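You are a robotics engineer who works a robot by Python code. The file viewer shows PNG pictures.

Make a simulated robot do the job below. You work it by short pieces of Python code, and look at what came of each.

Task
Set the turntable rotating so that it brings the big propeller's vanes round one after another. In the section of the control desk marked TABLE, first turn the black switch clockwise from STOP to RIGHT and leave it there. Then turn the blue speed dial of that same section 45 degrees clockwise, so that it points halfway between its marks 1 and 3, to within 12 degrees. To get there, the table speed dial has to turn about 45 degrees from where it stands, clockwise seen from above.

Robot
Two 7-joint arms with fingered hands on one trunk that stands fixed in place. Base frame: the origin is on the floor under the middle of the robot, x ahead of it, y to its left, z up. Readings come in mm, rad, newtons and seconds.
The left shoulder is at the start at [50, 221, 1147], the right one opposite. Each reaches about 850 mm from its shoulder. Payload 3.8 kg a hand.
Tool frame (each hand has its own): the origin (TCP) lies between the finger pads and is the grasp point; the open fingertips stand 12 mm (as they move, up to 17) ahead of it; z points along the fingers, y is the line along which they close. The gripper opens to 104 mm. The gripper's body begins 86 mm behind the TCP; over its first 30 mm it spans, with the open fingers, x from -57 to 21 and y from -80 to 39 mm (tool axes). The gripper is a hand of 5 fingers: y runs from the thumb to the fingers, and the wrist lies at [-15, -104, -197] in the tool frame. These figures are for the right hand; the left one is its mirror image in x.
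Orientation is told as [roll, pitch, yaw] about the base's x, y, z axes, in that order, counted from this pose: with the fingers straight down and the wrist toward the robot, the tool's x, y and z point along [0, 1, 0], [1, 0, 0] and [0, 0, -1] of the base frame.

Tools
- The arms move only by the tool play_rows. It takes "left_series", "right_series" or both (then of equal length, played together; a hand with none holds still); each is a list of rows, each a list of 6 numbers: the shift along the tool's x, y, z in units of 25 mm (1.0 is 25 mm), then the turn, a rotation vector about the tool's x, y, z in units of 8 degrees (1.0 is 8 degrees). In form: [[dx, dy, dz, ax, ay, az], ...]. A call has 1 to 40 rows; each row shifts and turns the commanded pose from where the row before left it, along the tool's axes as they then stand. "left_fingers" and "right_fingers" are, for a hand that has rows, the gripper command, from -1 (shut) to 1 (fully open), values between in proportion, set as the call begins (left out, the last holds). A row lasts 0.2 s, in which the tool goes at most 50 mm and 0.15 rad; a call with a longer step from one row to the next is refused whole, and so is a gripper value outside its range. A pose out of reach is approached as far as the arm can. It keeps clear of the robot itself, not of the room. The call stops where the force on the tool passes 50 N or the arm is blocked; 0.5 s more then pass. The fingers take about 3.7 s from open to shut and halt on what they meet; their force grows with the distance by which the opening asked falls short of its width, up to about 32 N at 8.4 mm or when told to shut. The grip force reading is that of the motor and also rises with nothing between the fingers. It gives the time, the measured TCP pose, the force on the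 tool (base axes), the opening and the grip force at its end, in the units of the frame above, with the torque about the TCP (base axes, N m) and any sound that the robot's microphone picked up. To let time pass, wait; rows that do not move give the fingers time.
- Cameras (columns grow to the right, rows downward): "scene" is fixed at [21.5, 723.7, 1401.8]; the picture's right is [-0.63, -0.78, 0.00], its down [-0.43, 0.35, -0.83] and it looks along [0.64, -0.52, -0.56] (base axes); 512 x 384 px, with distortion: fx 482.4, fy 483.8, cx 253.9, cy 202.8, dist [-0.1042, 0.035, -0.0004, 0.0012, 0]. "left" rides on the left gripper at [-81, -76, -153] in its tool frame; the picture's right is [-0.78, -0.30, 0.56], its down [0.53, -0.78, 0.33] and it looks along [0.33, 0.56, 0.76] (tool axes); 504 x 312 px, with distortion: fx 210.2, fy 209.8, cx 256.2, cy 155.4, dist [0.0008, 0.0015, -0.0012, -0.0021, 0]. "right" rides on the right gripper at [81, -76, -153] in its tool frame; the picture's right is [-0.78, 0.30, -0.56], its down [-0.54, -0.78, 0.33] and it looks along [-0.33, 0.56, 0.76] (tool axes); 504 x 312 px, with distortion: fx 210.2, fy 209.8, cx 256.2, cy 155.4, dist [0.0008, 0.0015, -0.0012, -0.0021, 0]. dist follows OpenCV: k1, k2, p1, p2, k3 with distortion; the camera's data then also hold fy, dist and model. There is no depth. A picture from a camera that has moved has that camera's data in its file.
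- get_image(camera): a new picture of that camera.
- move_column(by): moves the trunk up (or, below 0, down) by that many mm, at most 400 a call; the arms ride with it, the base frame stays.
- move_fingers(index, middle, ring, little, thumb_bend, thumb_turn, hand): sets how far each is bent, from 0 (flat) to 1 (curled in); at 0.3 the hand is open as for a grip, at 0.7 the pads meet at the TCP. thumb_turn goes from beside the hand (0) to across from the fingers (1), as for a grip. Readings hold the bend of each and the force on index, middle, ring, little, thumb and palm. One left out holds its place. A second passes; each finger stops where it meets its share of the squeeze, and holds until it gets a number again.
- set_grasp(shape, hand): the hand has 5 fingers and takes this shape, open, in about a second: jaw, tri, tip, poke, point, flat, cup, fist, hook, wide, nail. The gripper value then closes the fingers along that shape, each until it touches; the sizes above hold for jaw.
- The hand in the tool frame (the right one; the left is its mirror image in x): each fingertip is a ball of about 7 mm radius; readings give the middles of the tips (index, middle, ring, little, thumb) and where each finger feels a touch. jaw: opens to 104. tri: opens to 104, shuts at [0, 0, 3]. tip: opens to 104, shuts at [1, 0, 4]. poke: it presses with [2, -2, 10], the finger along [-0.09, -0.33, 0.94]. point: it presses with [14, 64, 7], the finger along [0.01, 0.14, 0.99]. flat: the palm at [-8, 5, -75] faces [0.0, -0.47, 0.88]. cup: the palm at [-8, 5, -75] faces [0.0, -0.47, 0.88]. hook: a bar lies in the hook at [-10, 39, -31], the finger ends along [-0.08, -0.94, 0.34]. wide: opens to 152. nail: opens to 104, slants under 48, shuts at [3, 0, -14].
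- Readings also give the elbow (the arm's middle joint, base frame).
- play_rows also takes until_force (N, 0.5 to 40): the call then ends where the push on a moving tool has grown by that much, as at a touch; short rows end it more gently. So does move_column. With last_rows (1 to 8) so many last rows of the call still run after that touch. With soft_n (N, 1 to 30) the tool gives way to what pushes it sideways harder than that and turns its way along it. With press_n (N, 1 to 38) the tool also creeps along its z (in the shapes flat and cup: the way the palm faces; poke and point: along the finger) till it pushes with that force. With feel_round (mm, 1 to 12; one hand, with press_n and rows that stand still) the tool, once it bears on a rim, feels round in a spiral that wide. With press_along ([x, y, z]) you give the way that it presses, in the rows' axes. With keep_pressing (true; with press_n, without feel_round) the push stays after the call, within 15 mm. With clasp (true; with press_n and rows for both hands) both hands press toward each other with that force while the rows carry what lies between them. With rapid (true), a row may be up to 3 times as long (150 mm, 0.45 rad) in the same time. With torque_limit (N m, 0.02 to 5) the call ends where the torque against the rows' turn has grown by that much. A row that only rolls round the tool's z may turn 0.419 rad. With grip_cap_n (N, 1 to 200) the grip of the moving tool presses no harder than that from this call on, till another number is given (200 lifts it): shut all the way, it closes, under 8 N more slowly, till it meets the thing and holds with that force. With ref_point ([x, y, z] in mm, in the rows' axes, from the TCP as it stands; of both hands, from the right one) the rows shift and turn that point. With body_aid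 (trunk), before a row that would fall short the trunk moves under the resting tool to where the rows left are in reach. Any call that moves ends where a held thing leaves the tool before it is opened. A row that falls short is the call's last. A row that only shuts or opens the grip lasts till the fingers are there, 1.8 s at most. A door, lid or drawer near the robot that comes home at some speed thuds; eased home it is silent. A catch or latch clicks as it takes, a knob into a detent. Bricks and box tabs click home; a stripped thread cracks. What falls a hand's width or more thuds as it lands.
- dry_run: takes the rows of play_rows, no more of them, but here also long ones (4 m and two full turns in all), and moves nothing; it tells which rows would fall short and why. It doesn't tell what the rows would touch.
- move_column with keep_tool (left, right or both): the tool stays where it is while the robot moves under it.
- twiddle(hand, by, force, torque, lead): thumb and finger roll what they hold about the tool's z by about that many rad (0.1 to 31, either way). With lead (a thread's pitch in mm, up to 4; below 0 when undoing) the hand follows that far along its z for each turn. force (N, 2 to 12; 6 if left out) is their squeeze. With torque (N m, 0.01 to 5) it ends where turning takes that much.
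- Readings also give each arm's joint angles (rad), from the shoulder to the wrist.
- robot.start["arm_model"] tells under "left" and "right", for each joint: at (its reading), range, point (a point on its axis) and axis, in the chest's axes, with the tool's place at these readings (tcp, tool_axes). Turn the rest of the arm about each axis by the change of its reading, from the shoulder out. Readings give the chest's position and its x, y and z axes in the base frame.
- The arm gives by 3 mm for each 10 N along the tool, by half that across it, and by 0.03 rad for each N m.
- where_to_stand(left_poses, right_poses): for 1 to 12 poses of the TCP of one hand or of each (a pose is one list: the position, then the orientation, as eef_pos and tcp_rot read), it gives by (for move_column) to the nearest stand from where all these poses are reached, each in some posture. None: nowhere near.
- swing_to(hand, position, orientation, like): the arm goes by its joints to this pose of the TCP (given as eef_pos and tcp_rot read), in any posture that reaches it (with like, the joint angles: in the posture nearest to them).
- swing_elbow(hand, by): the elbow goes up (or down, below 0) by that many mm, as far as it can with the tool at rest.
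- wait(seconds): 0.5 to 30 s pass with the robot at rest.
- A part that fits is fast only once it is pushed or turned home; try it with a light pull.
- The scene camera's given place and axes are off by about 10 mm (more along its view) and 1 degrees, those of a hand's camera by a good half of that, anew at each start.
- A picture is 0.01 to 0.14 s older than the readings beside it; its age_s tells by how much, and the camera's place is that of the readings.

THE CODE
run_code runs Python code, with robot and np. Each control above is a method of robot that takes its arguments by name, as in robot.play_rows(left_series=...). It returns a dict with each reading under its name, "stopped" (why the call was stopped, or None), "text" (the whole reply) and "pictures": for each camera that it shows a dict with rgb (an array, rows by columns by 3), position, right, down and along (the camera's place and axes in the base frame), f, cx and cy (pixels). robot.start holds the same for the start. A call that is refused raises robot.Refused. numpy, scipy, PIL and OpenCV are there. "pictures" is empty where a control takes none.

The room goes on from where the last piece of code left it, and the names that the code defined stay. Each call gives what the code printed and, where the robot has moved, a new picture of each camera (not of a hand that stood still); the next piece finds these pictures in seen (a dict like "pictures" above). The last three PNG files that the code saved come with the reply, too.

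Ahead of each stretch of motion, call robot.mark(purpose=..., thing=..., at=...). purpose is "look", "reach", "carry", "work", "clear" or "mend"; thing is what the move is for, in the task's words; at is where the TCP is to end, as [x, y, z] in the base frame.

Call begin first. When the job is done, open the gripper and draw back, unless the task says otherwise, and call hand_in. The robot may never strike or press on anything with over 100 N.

Request:
begin()

```text
The code runs in /workdir/runs/start0.
time: 0.0
left_eef_pos: [340.2, 479.7, 1034.3]
left_tcp_rot: [-0.001, 0.0, 0.0]
left_force: [0.3, -0.1, -0.3]
left_ft_torque: [-0.02, 0.02, 0.02]
left_gripper_width: 103.7
left_gripper_force: 0.1
left_shape: jaw
left_bend: [0.3, 0.3, 0.3, 0.3, 0.3, 0.97]
left_finger forces: [0.1, 0.0, 0.0, 0.1, 0.0, 0.0]
left_fingertips: [[-5.8, 57.9, 3.6], [11.6, 58.6, 4.9], [27.5, 59.5, -0.4], [43.7, 56.8, -19.1], [-0.6, -59.4, 1.6]]
left_joint angles: [-0.091, 0.869, 1.035, 2.182, 1.23, -1.833, -0.017]
left_elbow: [25.4, 462.7, 977.2]
right_eef_pos: [512.9, 33.3, 1074.4]
right_tcp_rot: [0.0, 0.001, 0.001]
right_force: [-0.6, -0.4, 0.4]
right_ft_torque: [0.0, 0.03, 0.02]
right_gripper_width: 103.7
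right_gripper_force: 0.0
right_shape: jaw
right_bend: [0.3, 0.3, 0.3, 0.3, 0.3, 0.97]
right_finger forces: [0.1, 0.0, 0.0, 0.0, 0.0, 0.0]
right_fingertips: [[5.6, 58.4, 3.4], [-10.8, 58.7, 3.7], [-27.9, 58.9, -0.1], [-42.8, 57.0, -18.6], [-0.3, -58.8, 1.8]]
right_joint angles: [2.04, 0.365, -1.564, 1.73, -1.88, 1.513, -1.768]
right_elbow: [317.1, -297.2, 1238.6]
trunk travel left (down, up): [-225.0, 231.0]
chest position: [10.0, -0.5, 1153.2]
chest axes: [[0.9901, 0.0004, -0.1404], [-0.0004, 1.0, -0.0001], [0.1404, 0.0002, 0.9901]]
at 0 s; pictures: scene, right, left
```

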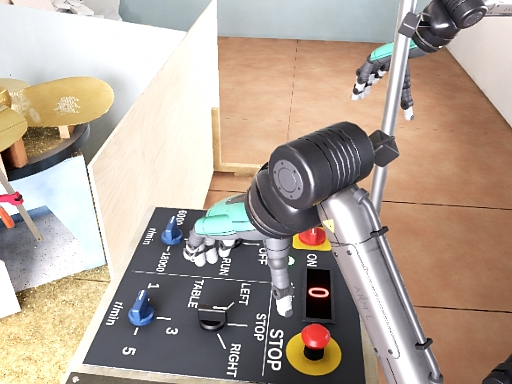

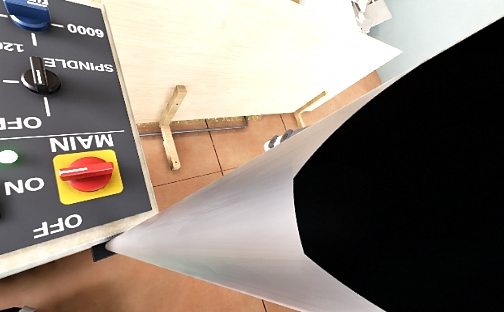

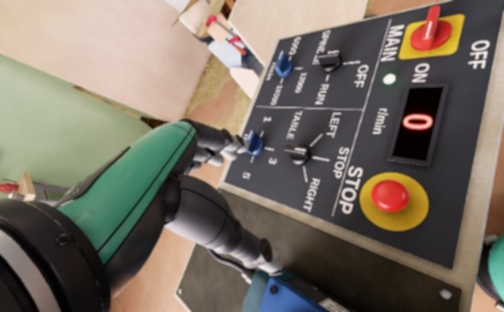

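```python
import cv2, json
from PIL import Image
st=robot.start
print(st.keys())
for k,p in st['pictures'].items():
    print(k,{a:b for a,b in p.items() if a!='rgb'})
def up(p,name,box=None,s=3):
    im=p['rgb'] if isinstance(p,dict) else p
    im=np.asarray(im).astype(np.uint8)
    if box: im=im[box[1]:box[3],box[0]:box[2]]
    im=cv2.resize(im,None,fx=s,fy=s,interpolation=cv2.INTER_CUBIC)
    Image.fromarray(im).save(name)
up(st['pictures']['scene'],'s0.png',s=3)
up(st['pictures']['left'],'l0.png',s=3)
up(st['pictures']['right'],'r0.png',s=3)
print(st['arm_model'])
```

```text
dict_keys(['stopped', 'text', 'time', 'left_eef_pos', 'left_tcp_rot', 'left_force', 'left_ft_torque', 'left_gripper_width', 'left_gripper_force', 'left_shape', 'left_bend', 'left_finger forces', 'left_fingertips', 'left_joint angles', 'left_elbow', 'right_eef_pos', 'right_tcp_rot', 'right_force', 'right_ft_torque', 'right_gripper_width', 'right_gripper_force', 'right_shape', 'right_bend', 'right_finger forces', 'right_fingertips', 'right_joint angles', 'right_elbow', 'trunk travel left (down, up)', 'chest position', 'chest axes', 'pictures', 'arm_model'])
scene {'position': array([  21.5,  723.7, 1401.8]), 'right': array([-0.6301, -0.7765,  0.    ]), 'down': array([-0.433 ,  0.3514, -0.8301]), 'along': array([ 0.6446, -0.523 , -0.5577]), 'f': 482.4, 'cx': 253.9, 'cy': 202.8, 'fy': 483.8, 'dist': array([-0.1042,  0.035 , -0.0004,  0.0012,  0.    ]), 'model': 'radial', 'age_s': 0.068}
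right {'position': array([ 435.7,  113.9, 1227.8]), 'right': array([ 0.2971, -0.7755,  0.5571]), 'down': array([-0.7764, -0.5358, -0.3319]), 'along': array([ 0.5559, -0.3339, -0.7612]), 'f': 210.2, 'cx': 256.2, 'cy': 155.4, 'fy': 209.8, 'dist': array([ 0.0008,  0.0015, -0.0012, -0.0021,  0.    ]), 'model': 'radial', 'age_s': 0.021}
left {'position': array([ 262.7,  399.6, 1186.5]), 'right': array([-0.2967, -0.7767, -0.5556]), 'down': array([-0.7777,  0.5341, -0.3315]), 'along': array([ 0.5542,  0.3337, -0.7626]), 'f': 210.2, 'cx': 256.2, 'cy': 155.4, 'fy': 209.8, 'dist': array([ 0.0008,  0.0015, -0.0012, -0.0021,  0.    ]), 'model': 'radial', 'age_s': 0.029}
{'left': {'at': [-0.09093, 0.86917, 1.03498, 2.18096, 1.23028, -1.83242, -0.01745], 'range': [[-1.15192, 2.96706], [-0.40143, 2.56563], [-2.56563, 2.56563], [0.03491, 2.51327], [-2.86234, 2.86234], [-2.00713, 2.00713], [-3.00197, 3.00197]], 'point': [[39.7, 151.9, 0.2], [39.7, 221.0, 0.3], [34.6, 287.9, -56.1], [39.5, 460.4, -169.5], [100.0, 490.2, -83.8], [211.3, 494.0, 109.5], [250.2, 494.0, 70.6]], 'axis': [[0.0, -1.0, -0.0001], [0.9959, 0.0, -0.0905], [0.0584, -0.7639, 0.6427], [0.8211, -0.3294, -0.4662], [-0.4989, -0.0172, -0.8665], [0.0127, -0.9998, 0.0125], [-0.708, -0.0001, 0.7062]], 'slides': [False, False, False, False, False, False, False], 'tcp': [342.4, 479.0, -71.2], 'tool_axes': [[-0.0003, 1.0, -0.0002], [0.9901, 0.0003, 0.1405], [0.1405, -0.0001, -0.9901]]}, 'right': {'at': [2.04012, 0.36408, -1.56451, 1.7291, -1.88042, 1.51303, -1.76854], 'range': [[-1.15192, 2.96706], [-0.40143, 2.56563], [-2.56563, 2.56563], [0.03491, 2.51327], [-2.86234, 2.86234], [-2.00713, 2.00713], [-3.00197, 3.00197]], 'point': [[39.7, -152.2, 0.2], [39.7, -221.2, 0.2], [112.7, -252.4, 37.2], [292.4, -297.6, 128.6], [337.0, -200.9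, 152.0], [377.0, 17.4, 173.9], [416.0, 17.4, 135.0]], 'axis': [[0.0, -1.0, -0.0001], [0.4525, 0.0001, -0.8918], [0.8333, -0.3561, 0.4228], [-0.4545, -0.006, 0.8908], [0.1794, 0.9789, 0.0981], [-0.6926, 0.1964, -0.6941], [0.7079, -0.0001, -0.7063]], 'slides': [False, False, False, False, False, False, False], 'tcp': [508.1, 32.4, -6.8], 'tool_axes': [[0.0, 1.0, -0.0001], [0.9901, 0.0, 0.1403], [0.1403, -0.0001, -0.9901]]}}
at 0 s; pictures: s0.png, l0.png, r0.png
```

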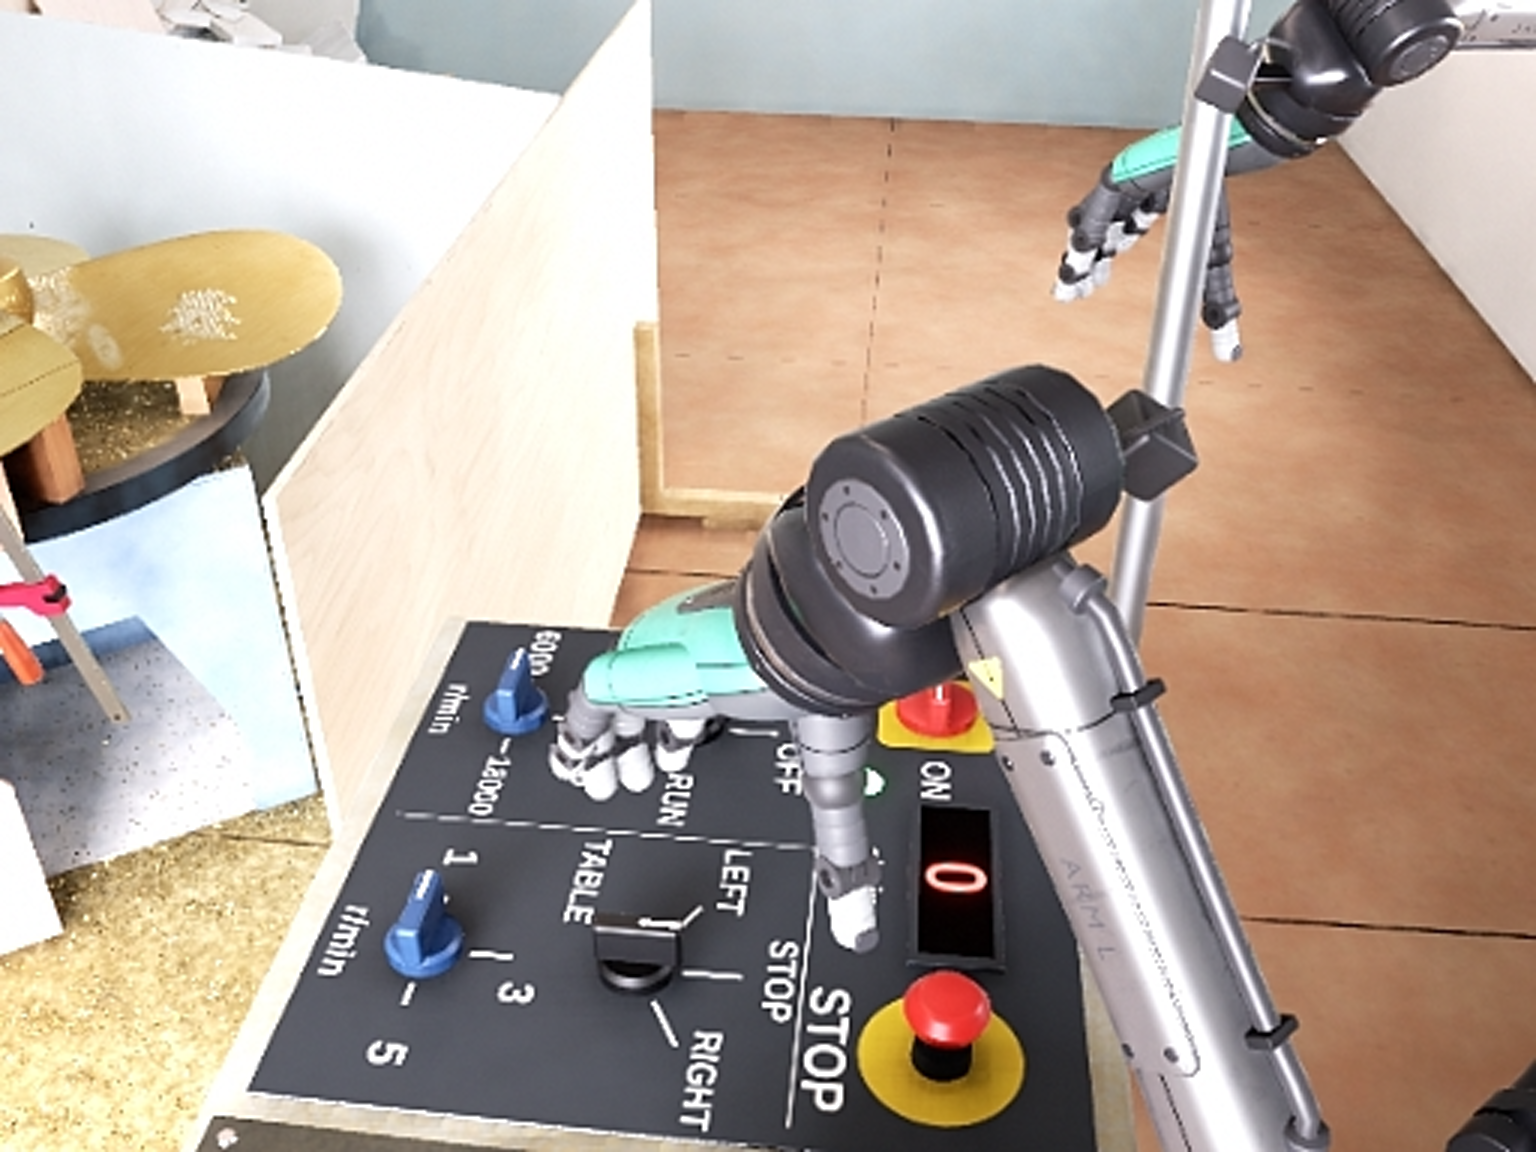

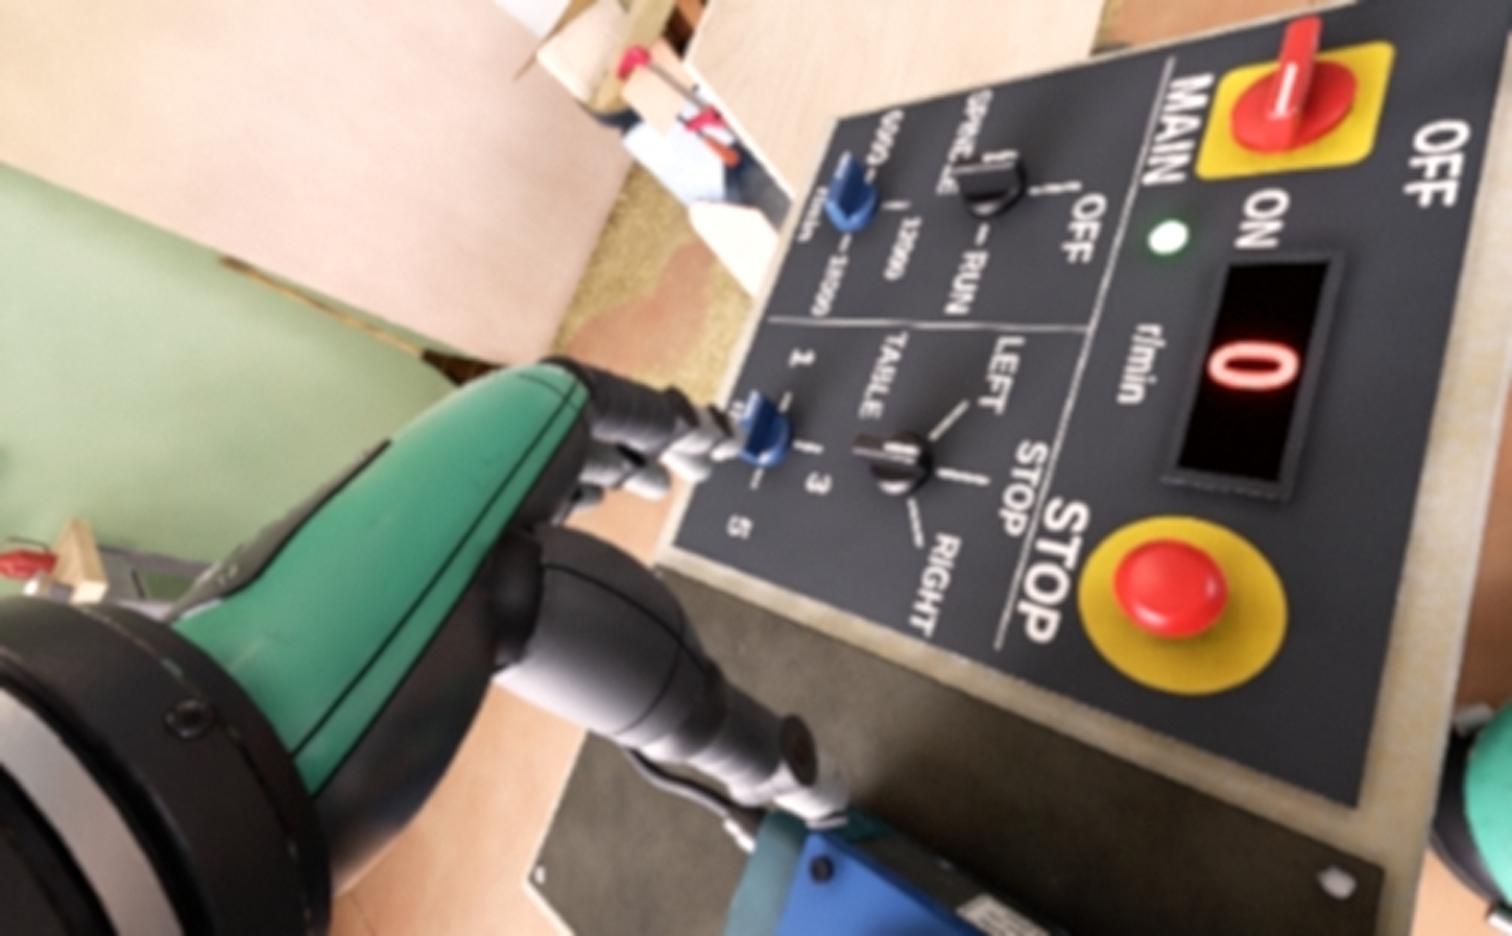

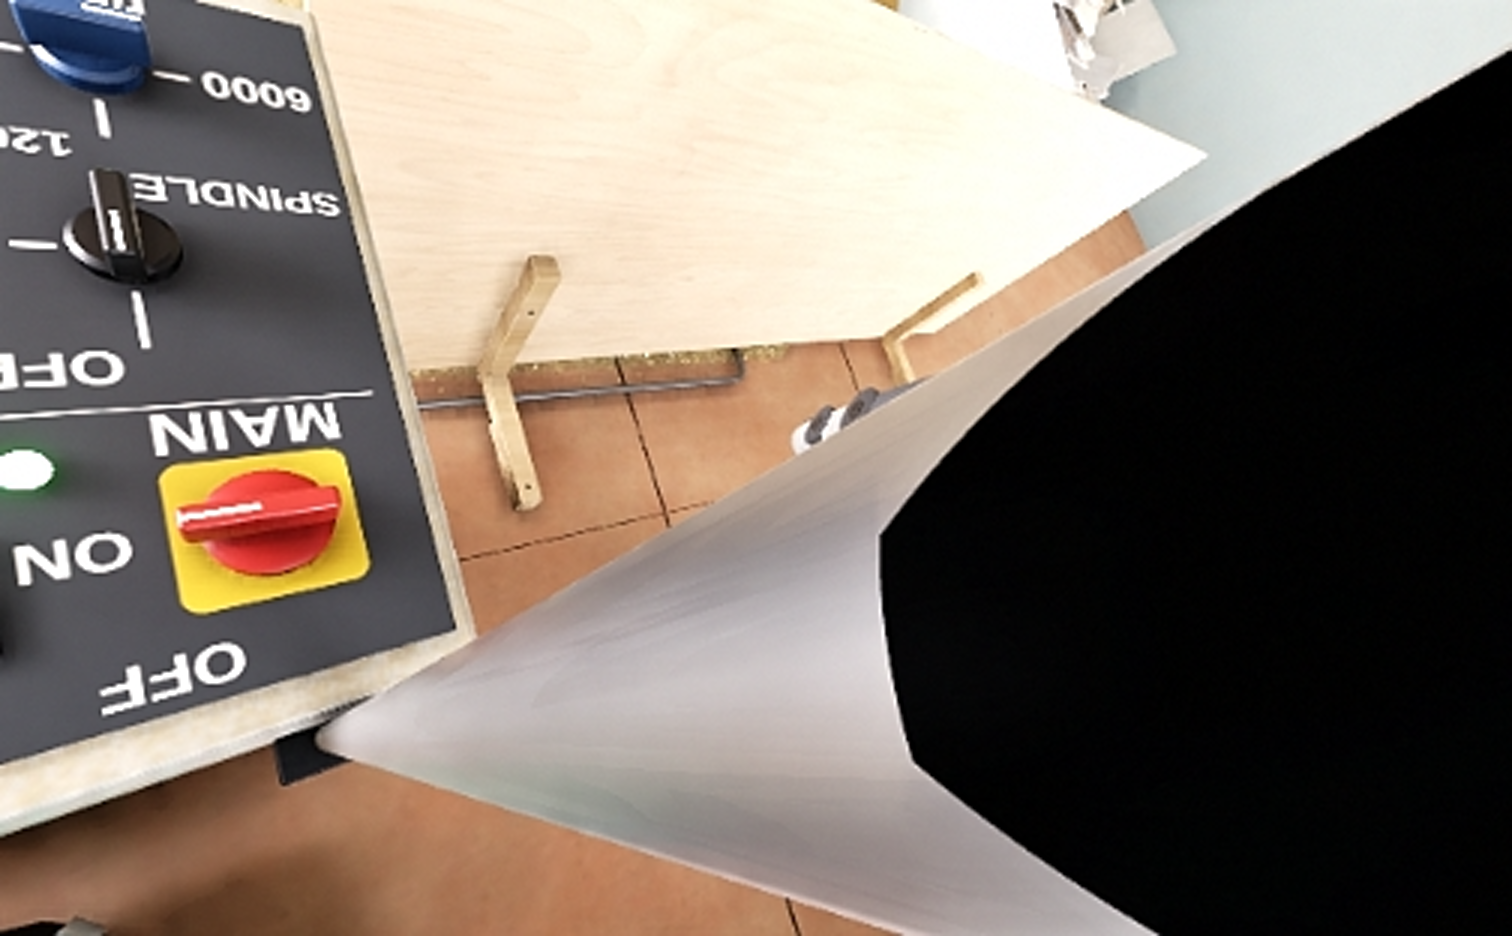

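```python
S=st['pictures']['scene'];L=st['pictures']['left'];Rr=st['pictures']['right']
def zoom(p,name,box,s=10,step=10):
    im=np.asarray(p['rgb'] if isinstance(p,dict) else p).astype(np.uint8)
    x0,y0,x1,y1=box
    c=cv2.resize(im[y0:y1,x0:x1],None,fx=s,fy=s,interpolation=cv2.INTER_CUBIC).copy()
    for x in range((x0//step+1)*step,x1,step):
        X=int((x-x0+0.5)*s); cv2.line(c,(X,0),(X,12),(0,255,0),1); cv2.putText(c,str(x),(X-12,26),cv2.FONT_HERSHEY_SIMPLEX,0.45,(0,255,0),1)
    for y in range((y0//step+1)*step,y1,step):
        Y=int((y-y0+0.5)*s); cv2.line(c,(0,Y),(12,Y),(0,255,0),1); cv2.putText(c,str(y),(14,Y+4),cv2.FONT_HERSHEY_SIMPLEX,0.45,(0,255,0),1)
    Image.fromarray(c).save(name)
zoom(S,'a.png',(100,260,260,370),s=9)
zoom(L,'b.png',(215,100,365,220),s=9)
```

```text
at 0 s; pictures: a.png, b.png
```

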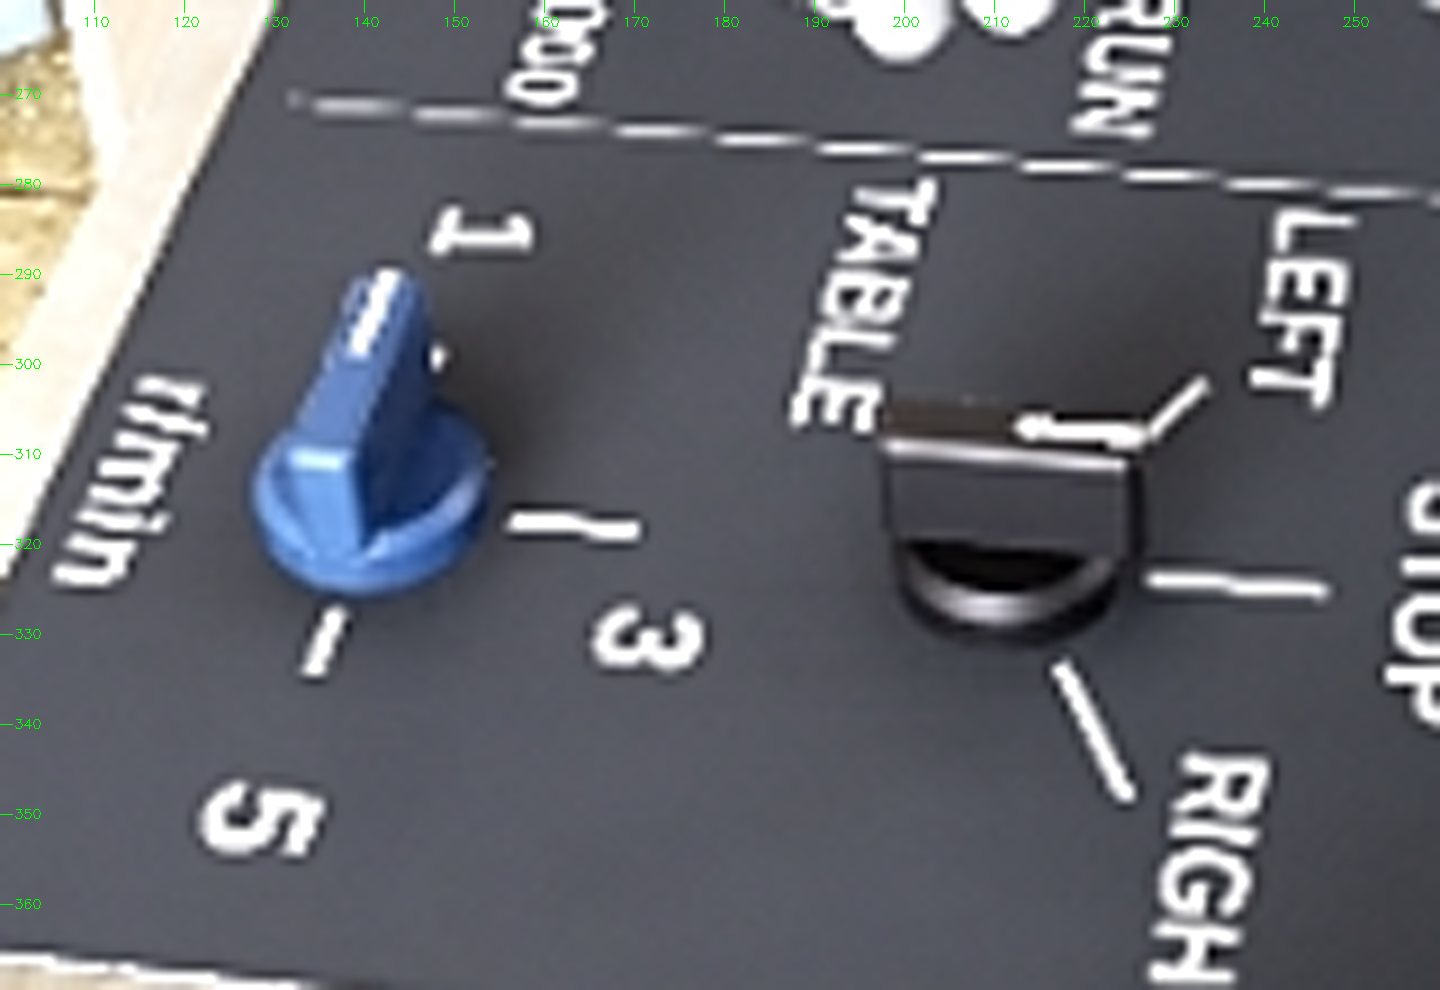

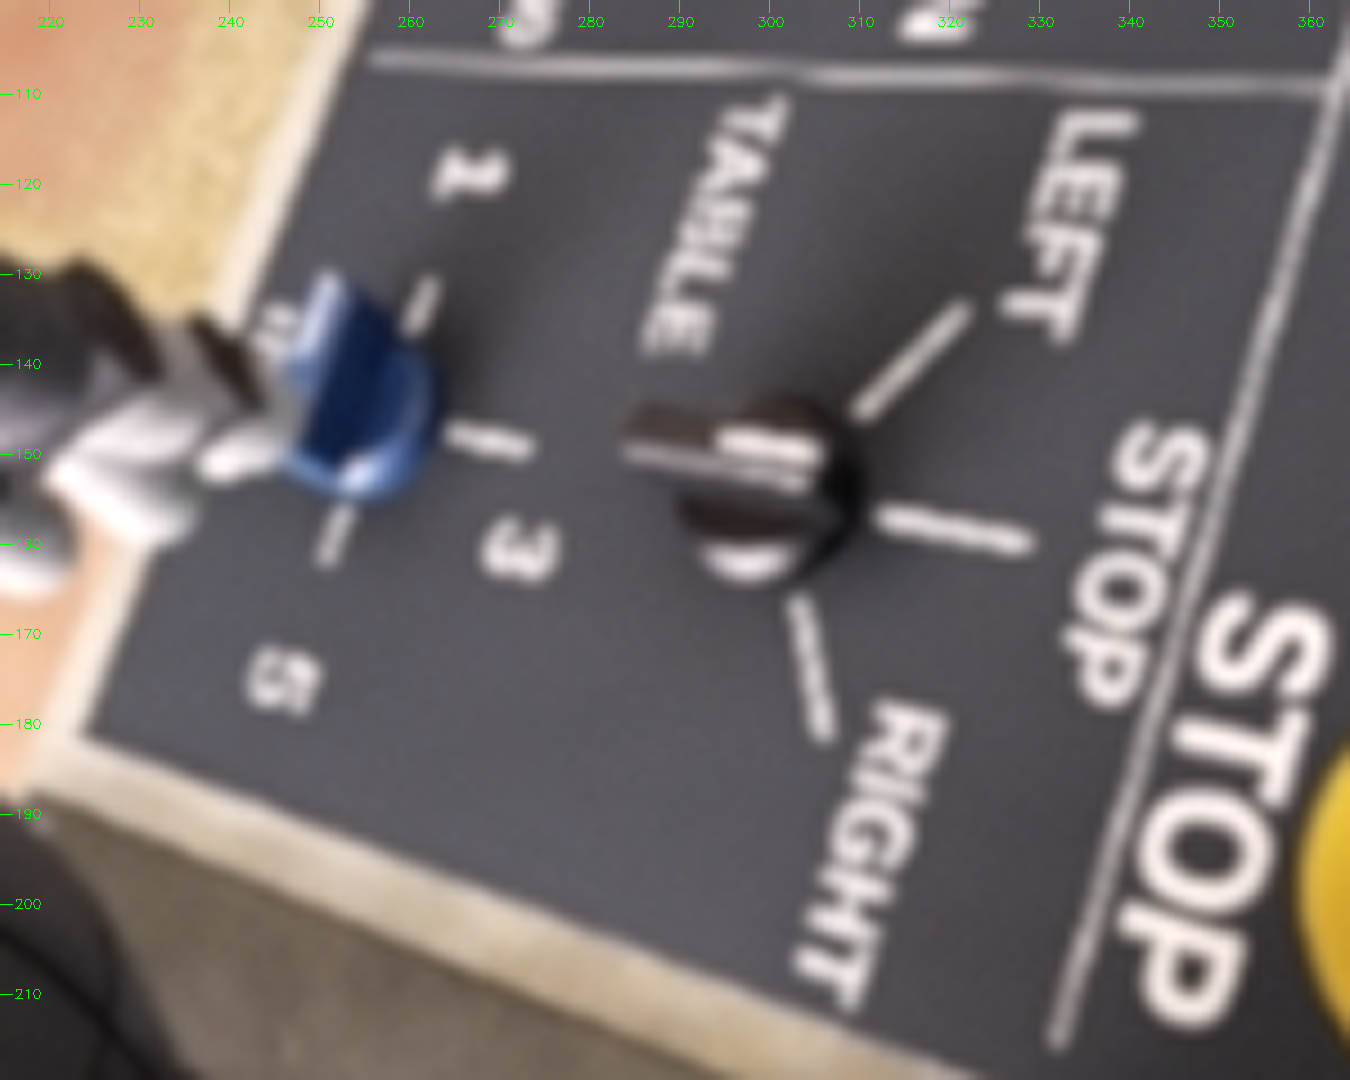

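```python
def K(p): return np.array([[p['f'],0,p['cx']],[0,p['fy'],p['cy']],[0,0,1.]])
def Rc(p): return np.array([p['right'],p['down'],p['along']]).T
def ray(p,uv):
    n=cv2.undistortPoints(np.array([[uv]],float),K(p),np.array(p['dist'],float))[0,0]
    d=Rc(p)@np.array([n[0],n[1],1.]); return np.array(p['position'],float),d/np.linalg.norm(d)
def proj(p,X):
    X=np.atleast_2d(np.array(X,float)); c=(X-p['position'])@Rc(p)
    return cv2.projectPoints(c,np.zeros(3),np.zeros(3),K(p),np.array(p['dist'],float))[0][:,0]
def tri(obs):
    A=np.zeros((3,3));b=np.zeros(3);rs=[]
    for p,uv in obs:
        o,d=ray(p,uv);M=np.eye(3)-np.outer(d,d);A+=M;b+=M@o;rs.append((o,M))
    X=np.linalg.solve(A,b); return X,[round(float(np.linalg.norm(M@(X-o))),1) for o,M in rs]
def onz(p,uv,z):
    o,d=ray(p,uv); return o+d*(z-o[2])/d[2]
a=lambda x,y:(100+x/9-0.5,260+y/9-0.5)
b=lambda x,y:(215+x/9-0.5,100+y/9-0.5)
t3=lambda x,y:(x/3-0.5,y/3-0.5)
pts={'3in':(a(508,521),b(445,433)),'3out':(a(640,531),b(535,449)),'5out':(a(313,676),b(326,567)),'5in':(a(337,607),b(346,505)),
'stopin':(a(1146,578),b(876,516)),'stopout':(a(1329,591),b(1034,545)),'rightin':(a(1058,661),b(797,595)),'rightout':(a(1129,801),b(826,745)),
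'leftout':(a(1207,381),b(968,303)),'n1':(a(482,234),b(470,173)),'n3':(a(648,640),b(521,551)),'n5':(a(262,820),b(284,680)),
'lineend':(a(288,99),b(370,58)),'corner':(t3(247,1090),b(80,735)),'line2end':(t3(788,1127),b(1056,1050)),
'cornerfar':(t3(467,621),t3(838,119)),'zero':(t3(955,878),t3(1254,366)),
'blk_white_in':(a(1016,427),b(718,440)),'blk_white_out':(a(1140,436),b(822,450)),'blue_white_out':(a(390,270),b(332,275))}
P={}
for k,(u,v) in pts.items():
    X,e=tri([(S,u),(L,v)]);P[k]=X;print(k,X.round(1),e)
print(tri([(L,t3(1167,237)),(Rr,t3(22,470))]))
print(tri([(L,t3(1173,57)),(Rr,t3(372,393))]))
print(tri([(L,t3(1080,186)),(Rr,t3(146,348))]))
print(tri([(L,t3(838,119)),(Rr,t3(303,27)),(S,t3(467,621))]))
```

```text
3in [507.2 521.8 855.3] [1.1, 1.1]
3out [492.  504.7 853.4] [0.3, 0.3]
5out [498.2 563.1 852.7] [0.0, 0.0]
5in [509.5 552.8 852.4] [0.2, 0.2]
stopin [430.1 446.3 857. ] [2.3, 2.3]
stopout [408.9 424.4 856.5] [2.0, 2.0]
rightin [425.6 467.2 855.4] [2.0, 2.0]
rightout [395.8 475.2 855.3] [2.3, 2.3]
leftout [459.  411.3 857.2] [1.9, 1.9]
n1 [568.8 490.9 855.2] [0.6, 0.6]
n3 [470.5 516.5 854.4] [0.8, 0.8]
n5 [478.4 583.2 851.7] [0.6, 0.6]
lineend [622.8 501.8 855.1] [1.3, 1.3]
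corner [501.  645.  848.8] [0.3, 0.3]
line2end [329.2 463.4 854.7] [3.1, 3.1]
cornerfar [765.7 375.2 852.9] [3.5, 3.5]
zero [389.5 297.9 860.4] [2.8, 2.8]
blk_white_in [444.1 460.  889.7] [1.7, 1.7]
blk_white_out [431.5 444.6 887.7] [1.8, 1.8]
blue_white_out [539.7 520.9 886.7] [0.3, 0.3]
(array([493.19248024, 273.97957461, 833.98082602]), [1.2, 1.2])
(array([608.91073815, 195.41270504, 826.57963453]), [0.9, 0.9])
(array([567.60192965, 283.36249553, 827.98128655]), [0.2, 0.2])
(array([796.12142943, 367.41840047, 834.45977496]), [8.5, 5.1, 5.8])
at 0 s; pictures: none, as the robot has not moved
```

```python
from scipy.spatial.transform import Rotation as Rot, Slerp
R0=np.array([[0,1,0],[1,0,0],[0,0,-1.]]).T
def Rtool(rpy): return Rot.from_euler('xyz',rpy).as_matrix()@R0
def Ryaw(deg): return Rtool([0,0,np.radians(deg)])
def rows_from(poses):
    rows=[]
    for (p0,Ra),(p1,Rb) in zip(poses[:-1],poses[1:]):
        d=Ra.T@(np.array(p1)-np.array(p0))/25
        w=np.degrees(Rot.from_matrix(Ra.T@Rb).as_rotvec())/8
        rows.append([float(v) for v in np.r_[d,w]])
    return rows
def line(p0,Ra,p1,Rb,n,ease=False):
    sl=Slerp([0,1],Rot.from_matrix([Ra,Rb])); ts=np.linspace(0,1,n+1)
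    if ease: ts=0.5*ts+0.5*(3*ts**2-2*ts**3)
    return [(np.array(p0)*(1-t)+np.array(p1)*t,sl(min(t,1)).as_matrix()) for t in ts]
p0=np.array(st['left_eef_pos']);Ra=Rtool(st['left_tcp_rot'])
for y0 in (136,-44):
    B=np.array([450,461,870.]);D=np.array([528,537,870.]);u=np.array([0,0,60])
    poses=line(p0,Ra,B+u,Ryaw(y0),8)+[(B,Ryaw(y0))]+[(B,Ryaw(y0-k*20)) for k in (1,2,3)]+[(B+u,Ryaw(y0-60))]+line(B+u,Ryaw(y0-60),D+u,Ryaw(46),4)[1:]+[(D,Ryaw(46)),(D,Ryaw(1)),(D+u,Ryaw(1))]
    try:
        r=robot.dry_run(left_series=rows_from(poses));print(y0,r['text'])
    except Exception as e: print(y0,e)
zoom(S,'a.png',(170,215,320,330),s=9)
zoom(S,'b.png',(335,45,435,135),s=10)
zoom(L,'c.png',(170,110,310,300),s=7)
```

```text
136 every row is in reach
left fingertips at the last pose, as now bent (base frame): [[586.0, 532.0, 927.0], [586.0, 549.0, 926.0], [587.0, 566.0, 930.0], [584.0, 581.0, 949.0], [469.0, 536.0, 928.0]]
-44 every row is in reach
left fingertips at the last pose, as now bent (base frame): [[586.0, 532.0, 927.0], [587.0, 549.0, 926.0], [587.0, 566.0, 930.0], [584.0, 581.0, 949.0], [469.0, 536.0, 928.0]]
at 0 s; pictures: scene, a.png, b.png, c.png
```

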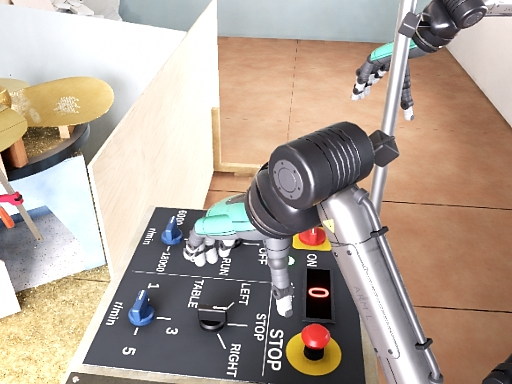

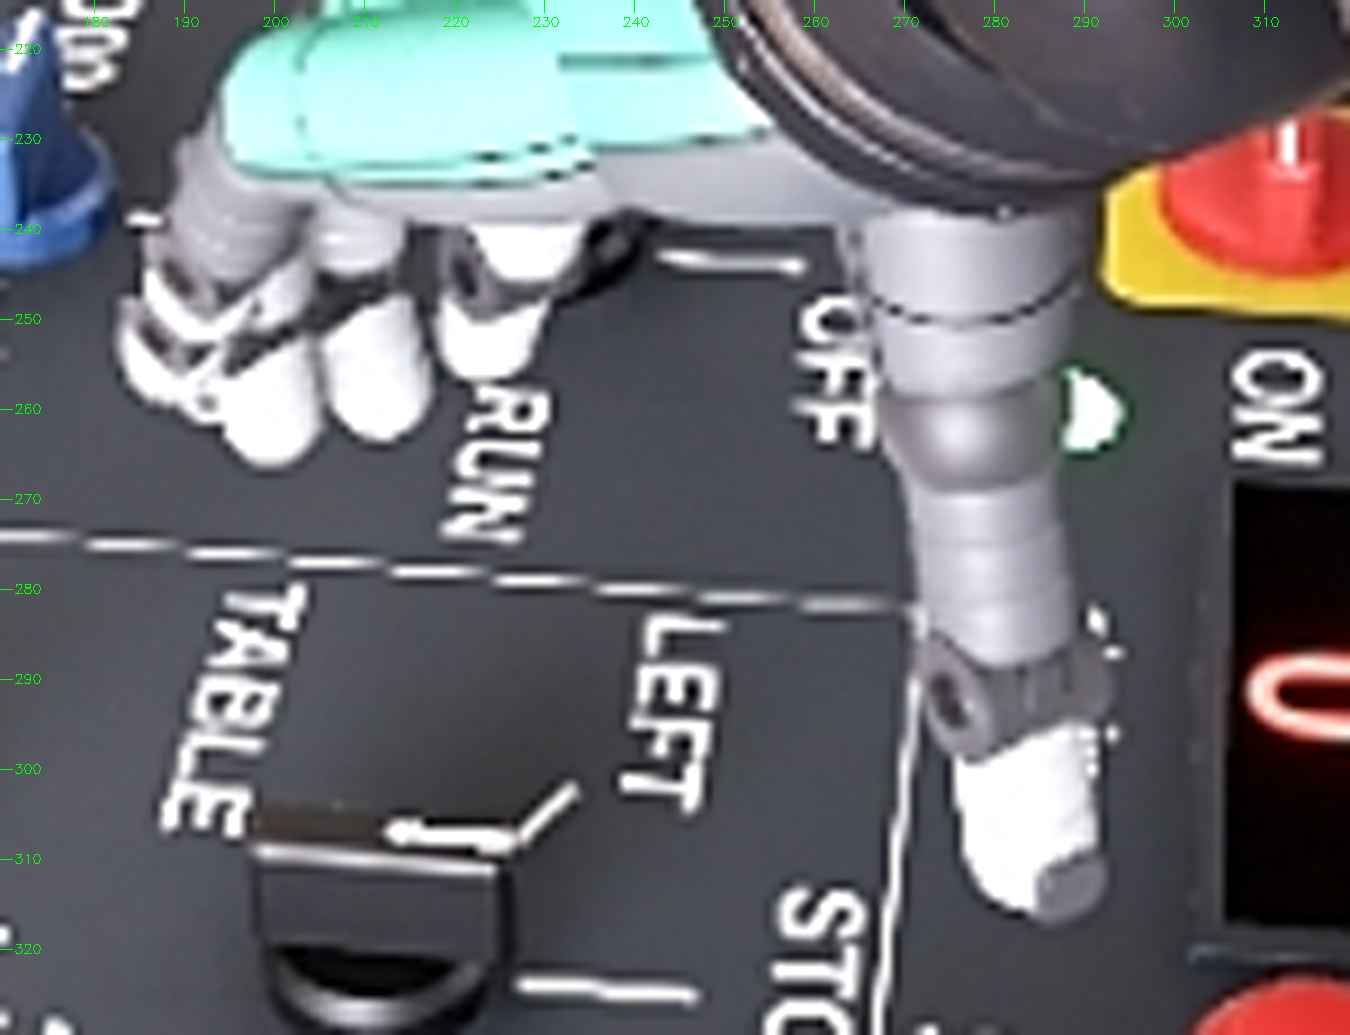

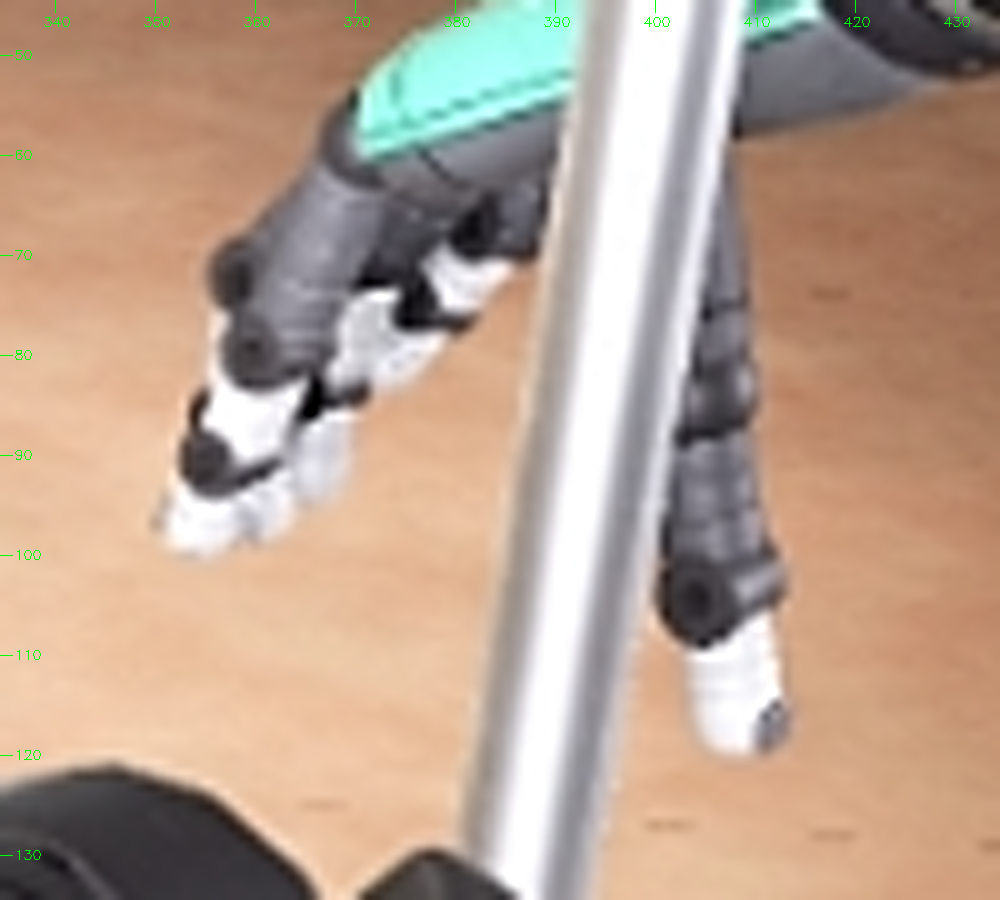

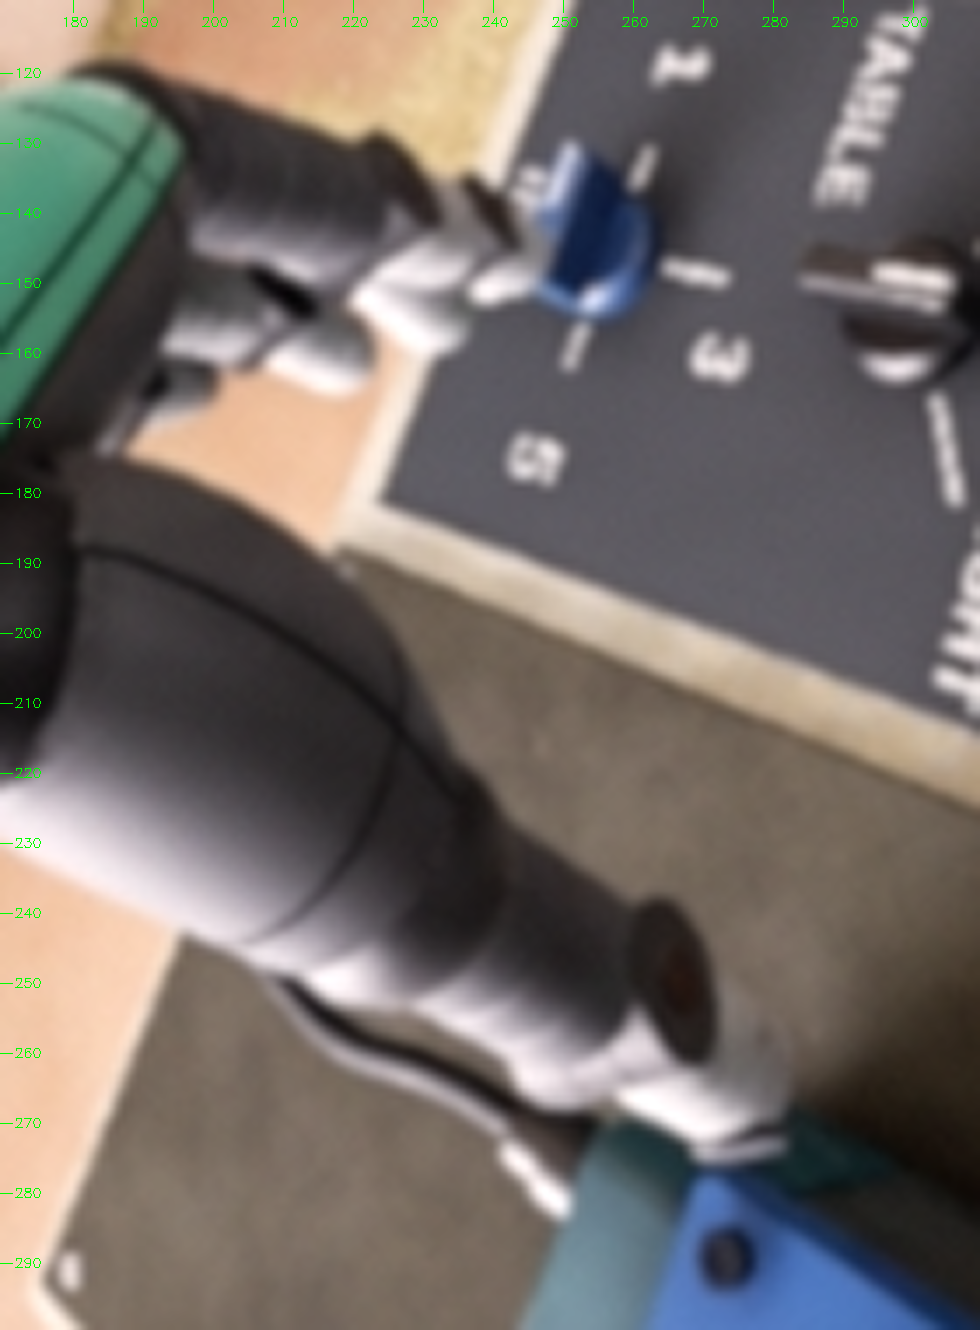

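```python
from scipy.optimize import least_squares
def tips(r,h='left'):
    return np.array(r[h+'_eef_pos'])+np.array(r[h+'_fingertips'])@Rtool(r[h+'_tcp_rot']).T
print(proj(S,tips(st)).round(1));print(proj(S,tips(st,'right')).round(1));print(proj(L,tips(st)).round(1));print(proj(Rr,tips(st,'right')).round(1))
def corr(p,d):
    q=dict(p);R=Rc(p);q['position']=np.array(p['position'])+R@d[:3];R2=R@Rot.from_rotvec(np.radians(d[3:6])).as_matrix()
    q['right'],q['down'],q['along']=R2[:,0],R2[:,1],R2[:,2];return q
obs=[] # (cam, pic, name, uv)
for k,(u,v) in pts.items():
    if 'white' in k or k in('zero',): continue
    obs+= [(0,S,k,u),(1,L,k,v)]
a2=lambda x,y:(170+x/9-0.5,215+y/9-0.5)
obs+=[(2,Rr,'cornerfar',t3(303,27)),(1,L,'line2far',t3(1173,57)),(2,Rr,'line2far',t3(372,393)),(1,L,'offout',t3(1080,186)),(2,Rr,'offout',t3(146,348)),(0,S,'offout',a2(806,266)),
(0,S,'offin',a2(658,256)),(1,L,'offin',t3(1031,190)),(2,Rr,'offin',t3(137,292)),(0,S,'T',a2(920,608)),(1,L,'T',b(1335,90)),(1,L,'12out',t3(908,205)),(2,Rr,'12out',t3(105,137))]
known=[(0,S,tips(st)[0],a2(487,335)),(0,S,tips(st)[1],a2(380,395)),(0,S,tips(st)[2],a2(270,420)),(0,S,tips(st)[4],a2(1040,862)),
(0,S,tips(st,'right')[4],(335+74.2-.5,45+71.5-.5)),(0,S,tips(st,'right')[0],(335+20-.5,45+52-.5))]
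def BA(obs,known):
    names=sorted({o[2] for o in obs});x0=np.r_[np.zeros(18),845.]
    for n in names:
        o=[o for o in obs if o[2]==n][0];x0=np.r_[x0,onz(o[1],o[3],845)[:2]]
    sig=np.r_[7,7,12,.7,.7,.7,4,4,6,.4,.4,.4,4,4,6,.4,.4,.4]
    def f(x):
        res=list(x[:18]/sig)
        for c,p,n,uv in obs:
            i=19+2*names.index(n);res+=list((proj(corr(p,x[6*c:6*c+6]),[x[i],x[i+1],x[18]])[0]-uv)/0.5)
        for c,p,X,uv in known: res+=list((proj(corr(p,x[6*c:6*c+6]),X)[0]-uv)/1.2)
        return np.array(res)
    s=least_squares(f,x0,loss='soft_l1',f_scale=2);C=np.linalg.inv(s.jac.T@s.jac)
    print('cost',s.cost,'z',s.x[18],'+-',C[18,18]**.5);print(s.x[:18].reshape(3,6).round(2))
    return s.x,{n:s.x[19+2*i:21+2*i] for i,n in enumerate(names)},C,s
x,Q,C,sol=BA(obs,known)
for k,v in Q.items(): print(k,v.round(1))
print(np.sqrt(np.diag(C))[19:23])
```

```text
[[218.  250.4]
 [205.8 256.8]
 [193.8 258.5]
 [181.9 252.9]
 [279.4 306.7]]
[[352.7  93.7]
 [358.3  91.9]
 [364.3  88. ]
 [371.2  77.3]
 [406.5 111.8]]
[[245.3 142. ]
 [233.6 150.9]
 [219.3 156.6]
 [196.1 161. ]
 [281.1 263.4]]
[[266.7 142.9]
 [278.2 151.3]
 [292.1 158.4]
 [314.2 161.7]
 [231.5 264.1]]
cost 11.85995935839316 z 846.9935380586815 +- 3.7400632624079586
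[[-9.62 -0.44 -2.77  0.27  0.32 -0.05]
 [ 3.37 -2.74 -8.3   0.59 -0.46 -0.09]
 [-1.2  -1.39 -2.01  0.34 -0.25 -0.33]]
12out [645.5 365.1]
3in [521.3 521. ]
3out [504.5 503.8]
5in [521.8 553.3]
5out [510.4 563.9]
T [468.4 329.3]
corner [510.3 647.5]
cornerfar [790.1 367.6]
leftout [472.7 406.2]
line2end [336.3 461.3]
line2far [599.2 195.6]
lineend [642.2 499.8]
n1 [586.  488.8]
n3 [482.8 515.9]
n5 [489.  584.6]
offin [582.2 301.2]
offout [560.1 280.1]
rightin [436.7 464.9]
rightout [405.6 473.3]
stopin [442.3 442.9]
stopout [420.  420.3]
[4.51791754 2.77734604 3.57242947 2.15192854]
at 0 s; pictures: none, as the robot has not moved
```

```python
B=np.array([458.3,459.1,872.]);D=np.array([537.5,537.6,872.]);u=np.array([0,0,50])
for y0,y1 in ((-44.6,-134.6),(-44.6,45.4),(135.4,45.4)):
    poses=line(p0,Ra,B+u,Ryaw(y0),8)+[(B,Ryaw(y0))]+[(B,Ryaw(y0-k*22)) for k in (1,2,3)]+[(B+u,Ryaw(y0-60))]+line(B+u,Ryaw(y0-60),D+u,Ryaw(y1),6)[1:]+[(D,Ryaw(y1)),(D,Ryaw(y1-25)),(D,Ryaw(y1-52)),(D+u,Ryaw(y1-52))]
    r=robot.dry_run(left_series=rows_from(poses));print(y0,y1,r['text'],[k for k in r])
am=st['arm_model']['left'];Cp=np.array(st['chest position']);Ca=np.array(st['chest axes']).T
def fk(q):
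    R=np.eye(3);t=np.zeros(3);P=[]
    for i in range(7):
        pt=np.array(am['point'][i]);ax=np.array(am['axis'][i]);P.append(Cp+Ca@(R@pt+t))
        Ri=Rot.from_rotvec(ax/np.linalg.norm(ax)*(q[i]-am['at'][i])).as_matrix()
        t=t+R@(pt-Ri@pt);R=R@Ri
    return Cp+Ca@(R@np.array(am['tcp'])+t),Ca@R@np.array(am['tool_axes']).T,P
print(fk(am['at'])[:2])
rg=np.array(am['range'])
def ik(p,R,q0):
    def f(q):
        a_,b_,_=fk(q);return np.r_[(a_-p),300*Rot.from_matrix(b_.T@R).as_rotvec(),3*(q-q0),1.0*((q-rg.mean(1))/(rg[:,1]-rg[:,0])*2)**5]
    s=least_squares(f,np.clip(q0,rg[:,0]+1e-3,rg[:,1]-1e-3),bounds=(rg[:,0],rg[:,1]));return s.x,np.linalg.norm(s.fun[:6])
for y0,y1 in ((-44.6,-134.6),(-44.6,45.4),(135.4,45.4)):
    q=np.array(am['at']);print(y0,y1);pp,RR=p0,Ra;tot=0
    for p,y in ((B+u,y0),(B,y0),(B,y0-60),(B+u,y0-60),(D+u,y1),(D,y1),(D,y1-45)):
        for a_,b_ in line(pp,RR,p,Ryaw(y),8)[1:]:
            q2,e=ik(a_,b_,q);tot+=np.abs(q2-q).sum();q=q2
        pp,RR=p,Ryaw(y);print(round(y),q.round(2),round(e,1),fk(q)[2][3].round(),fk(q)[2][5].round())
    print('total',tot)
```

```text
-44.6 -134.6 left hand would fall short: row 16, 17, 18, 19, 20, 21, 22, 23 (row 16: joint 6 at its end (1 is at the shoulder); short by 5.0 mm and 0.017 rad; no clear posture reaches the last pose from here; it does with the tool turned by [-0.052, -0.524, 0.0] rad about the base axes; with body_aid the robot looks for a place from which the rows are in reach)
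left fingertips at the last pose, as now bent (base frame): [[480.0, 550.0, 919.0], [477.0, 533.0, 918.0], [474.0, 516.0, 922.0], [476.0, 501.0, 941.0], [596.0, 531.0, 920.0]] ['stopped', 'text', 'left hand would fall short', 'left fingertips at the last pose, as now bent (base frame)', 'pictures']
-44.6 45.4 every row is in reach
left fingertips at the last pose, as now bent (base frame): [[594.0, 525.0, 919.0], [597.0, 541.0, 918.0], [600.0, 558.0, 922.0], [599.0, 573.0, 941.0], [478.0, 544.0, 920.0]] ['stopped', 'text', 'every row is in reach', 'left fingertips at the last pose, as now bent (base frame)', 'pictures']
135.4 45.4 every row is in reach
left fingertips at the last pose, as now bent (base frame): [[594.0, 524.0, 919.0], [597.0, 541.0, 918.0], [600.0, 558.0, 922.0], [599.0, 573.0, 941.0], [479.0, 544.0, 920.0]] ['stopped', 'text', 'every row is in reach', 'left fingertips at the last pose, as now bent (base frame)', 'pictures']
(array([ 338.82216,  478.62272, 1034.58402]), array([[-7.25110000e-04,  1.00002409e+00,  9.90500000e-05],
       [ 9.99999840e-01,  7.24140000e-04, -2.41820000e-04],
       [-2.55900000e-04,  9.89800000e-05, -1.00002420e+00]]))
-44.6 -134.6
-45 [ 0.2   1.1   0.29  1.61  1.57 -1.47 -0.82] 0.0 [  84.  485. 1025.] [ 394.  543. 1119.]
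-45 [ 0.13  1.06  0.26  1.58  1.55 -1.38 -0.89] 0.0 [  76.  479. 1012.] [ 395.  543. 1069.]
-105 [ 0.9   0.99 -0.42  1.05  1.61 -1.96 -1.89] 0.0 [ 186.  458. 1043.] [ 499.  556. 1069.]
-105 [ 1.11  1.11 -0.71  1.08  1.83 -1.94 -1.83] 0.0 [ 182.  474. 1083.] [ 499.  556. 1119.]
-135 [ 1.76  0.66 -2.29  0.19  2.43 -2.   -2.84] 53.9 [ 293.  383. 1140.] [ 567.  566. 1130.]
-135 [ 1.64  0.68 -2.    0.19  2.21 -1.94 -2.84] 56.5 [ 292.  382. 1118.] [ 565.  564. 1084.]
-180 [ 1.63  0.9  -1.65  0.91  1.57 -1.96 -3.  ] 87.2 [ 252.  432. 1128.] [ 577.  460. 1081.]
total 17.83862283998806
-44.6 45.4
-45 [ 0.2   1.1   0.29  1.61  1.57 -1.47 -0.82] 0.0 [  84.  485. 1025.] [ 394.  543. 1119.]
-45 [ 0.13  1.06  0.26  1.58  1.55 -1.38 -0.89] 0.0 [  76.  479. 1012.] [ 395.  543. 1069.]
-105 [ 0.9   0.99 -0.42  1.05  1.61 -1.96 -1.89] 0.0 [ 186.  458. 1043.] [ 499.  556. 1069.]
-105 [ 1.11  1.11 -0.71  1.08  1.83 -1.94 -1.83] 0.0 [ 182.  474. 1083.] [ 499.  556. 1119.]
45 [ 0.92  1.34 -0.73  1.59  0.87 -1.28  1.03] 0.0 [ 126.  500. 1102.] [ 454.  474. 1119.]
45 [ 0.85  1.32 -0.77  1.56  0.82 -1.17  1.08] 0.0 [ 126.  498. 1091.] [ 454.  474. 1069.]
0 [ 0.79  1.4  -0.74  1.4   1.49 -0.83 -0.06] 0.0 [ 109.  505. 1105.] [ 433.  552. 1069.]
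total 18.869725625315823
135.4 45.4
135 [ 1.89  1.09 -1.89  1.48  1.4  -2.01  2.7 ] 0.0 [ 209.  466. 1167.] [ 522.  375. 1119.]
135 [ 1.9   1.04 -2.07  1.45  1.46 -1.85  2.73] 0.0 [ 219.  459. 1166.] [ 522.  375. 1069.]
75 [ 1.98  1.37 -2.09  1.93  0.91 -1.53  1.96] 0.0 [ 132.  502. 1155.] [ 418.  362. 1069.]
75 [ 1.98  1.41 -1.94  1.96  0.95 -1.65  1.87] 0.0 [ 123.  504. 1157.] [ 418.  362. 1119.]
45 [ 1.91  1.4  -1.88  1.59  1.02 -1.13  1.14] 0.0 [ 127.  503. 1155.] [ 454.  474. 1119.]
45 [ 1.78  1.37 -1.88  1.56  0.97 -1.03  1.22] 0.0 [ 134.  501. 1145.] [ 454.  474. 1069.]
0 [ 1.71  1.44 -1.8   1.4   1.65 -0.7  -0.06] 0.0 [ 115.  507. 1141.] [ 433.  552. 1069.]
total 19.529851027694246
at 0 s; pictures: scene
```

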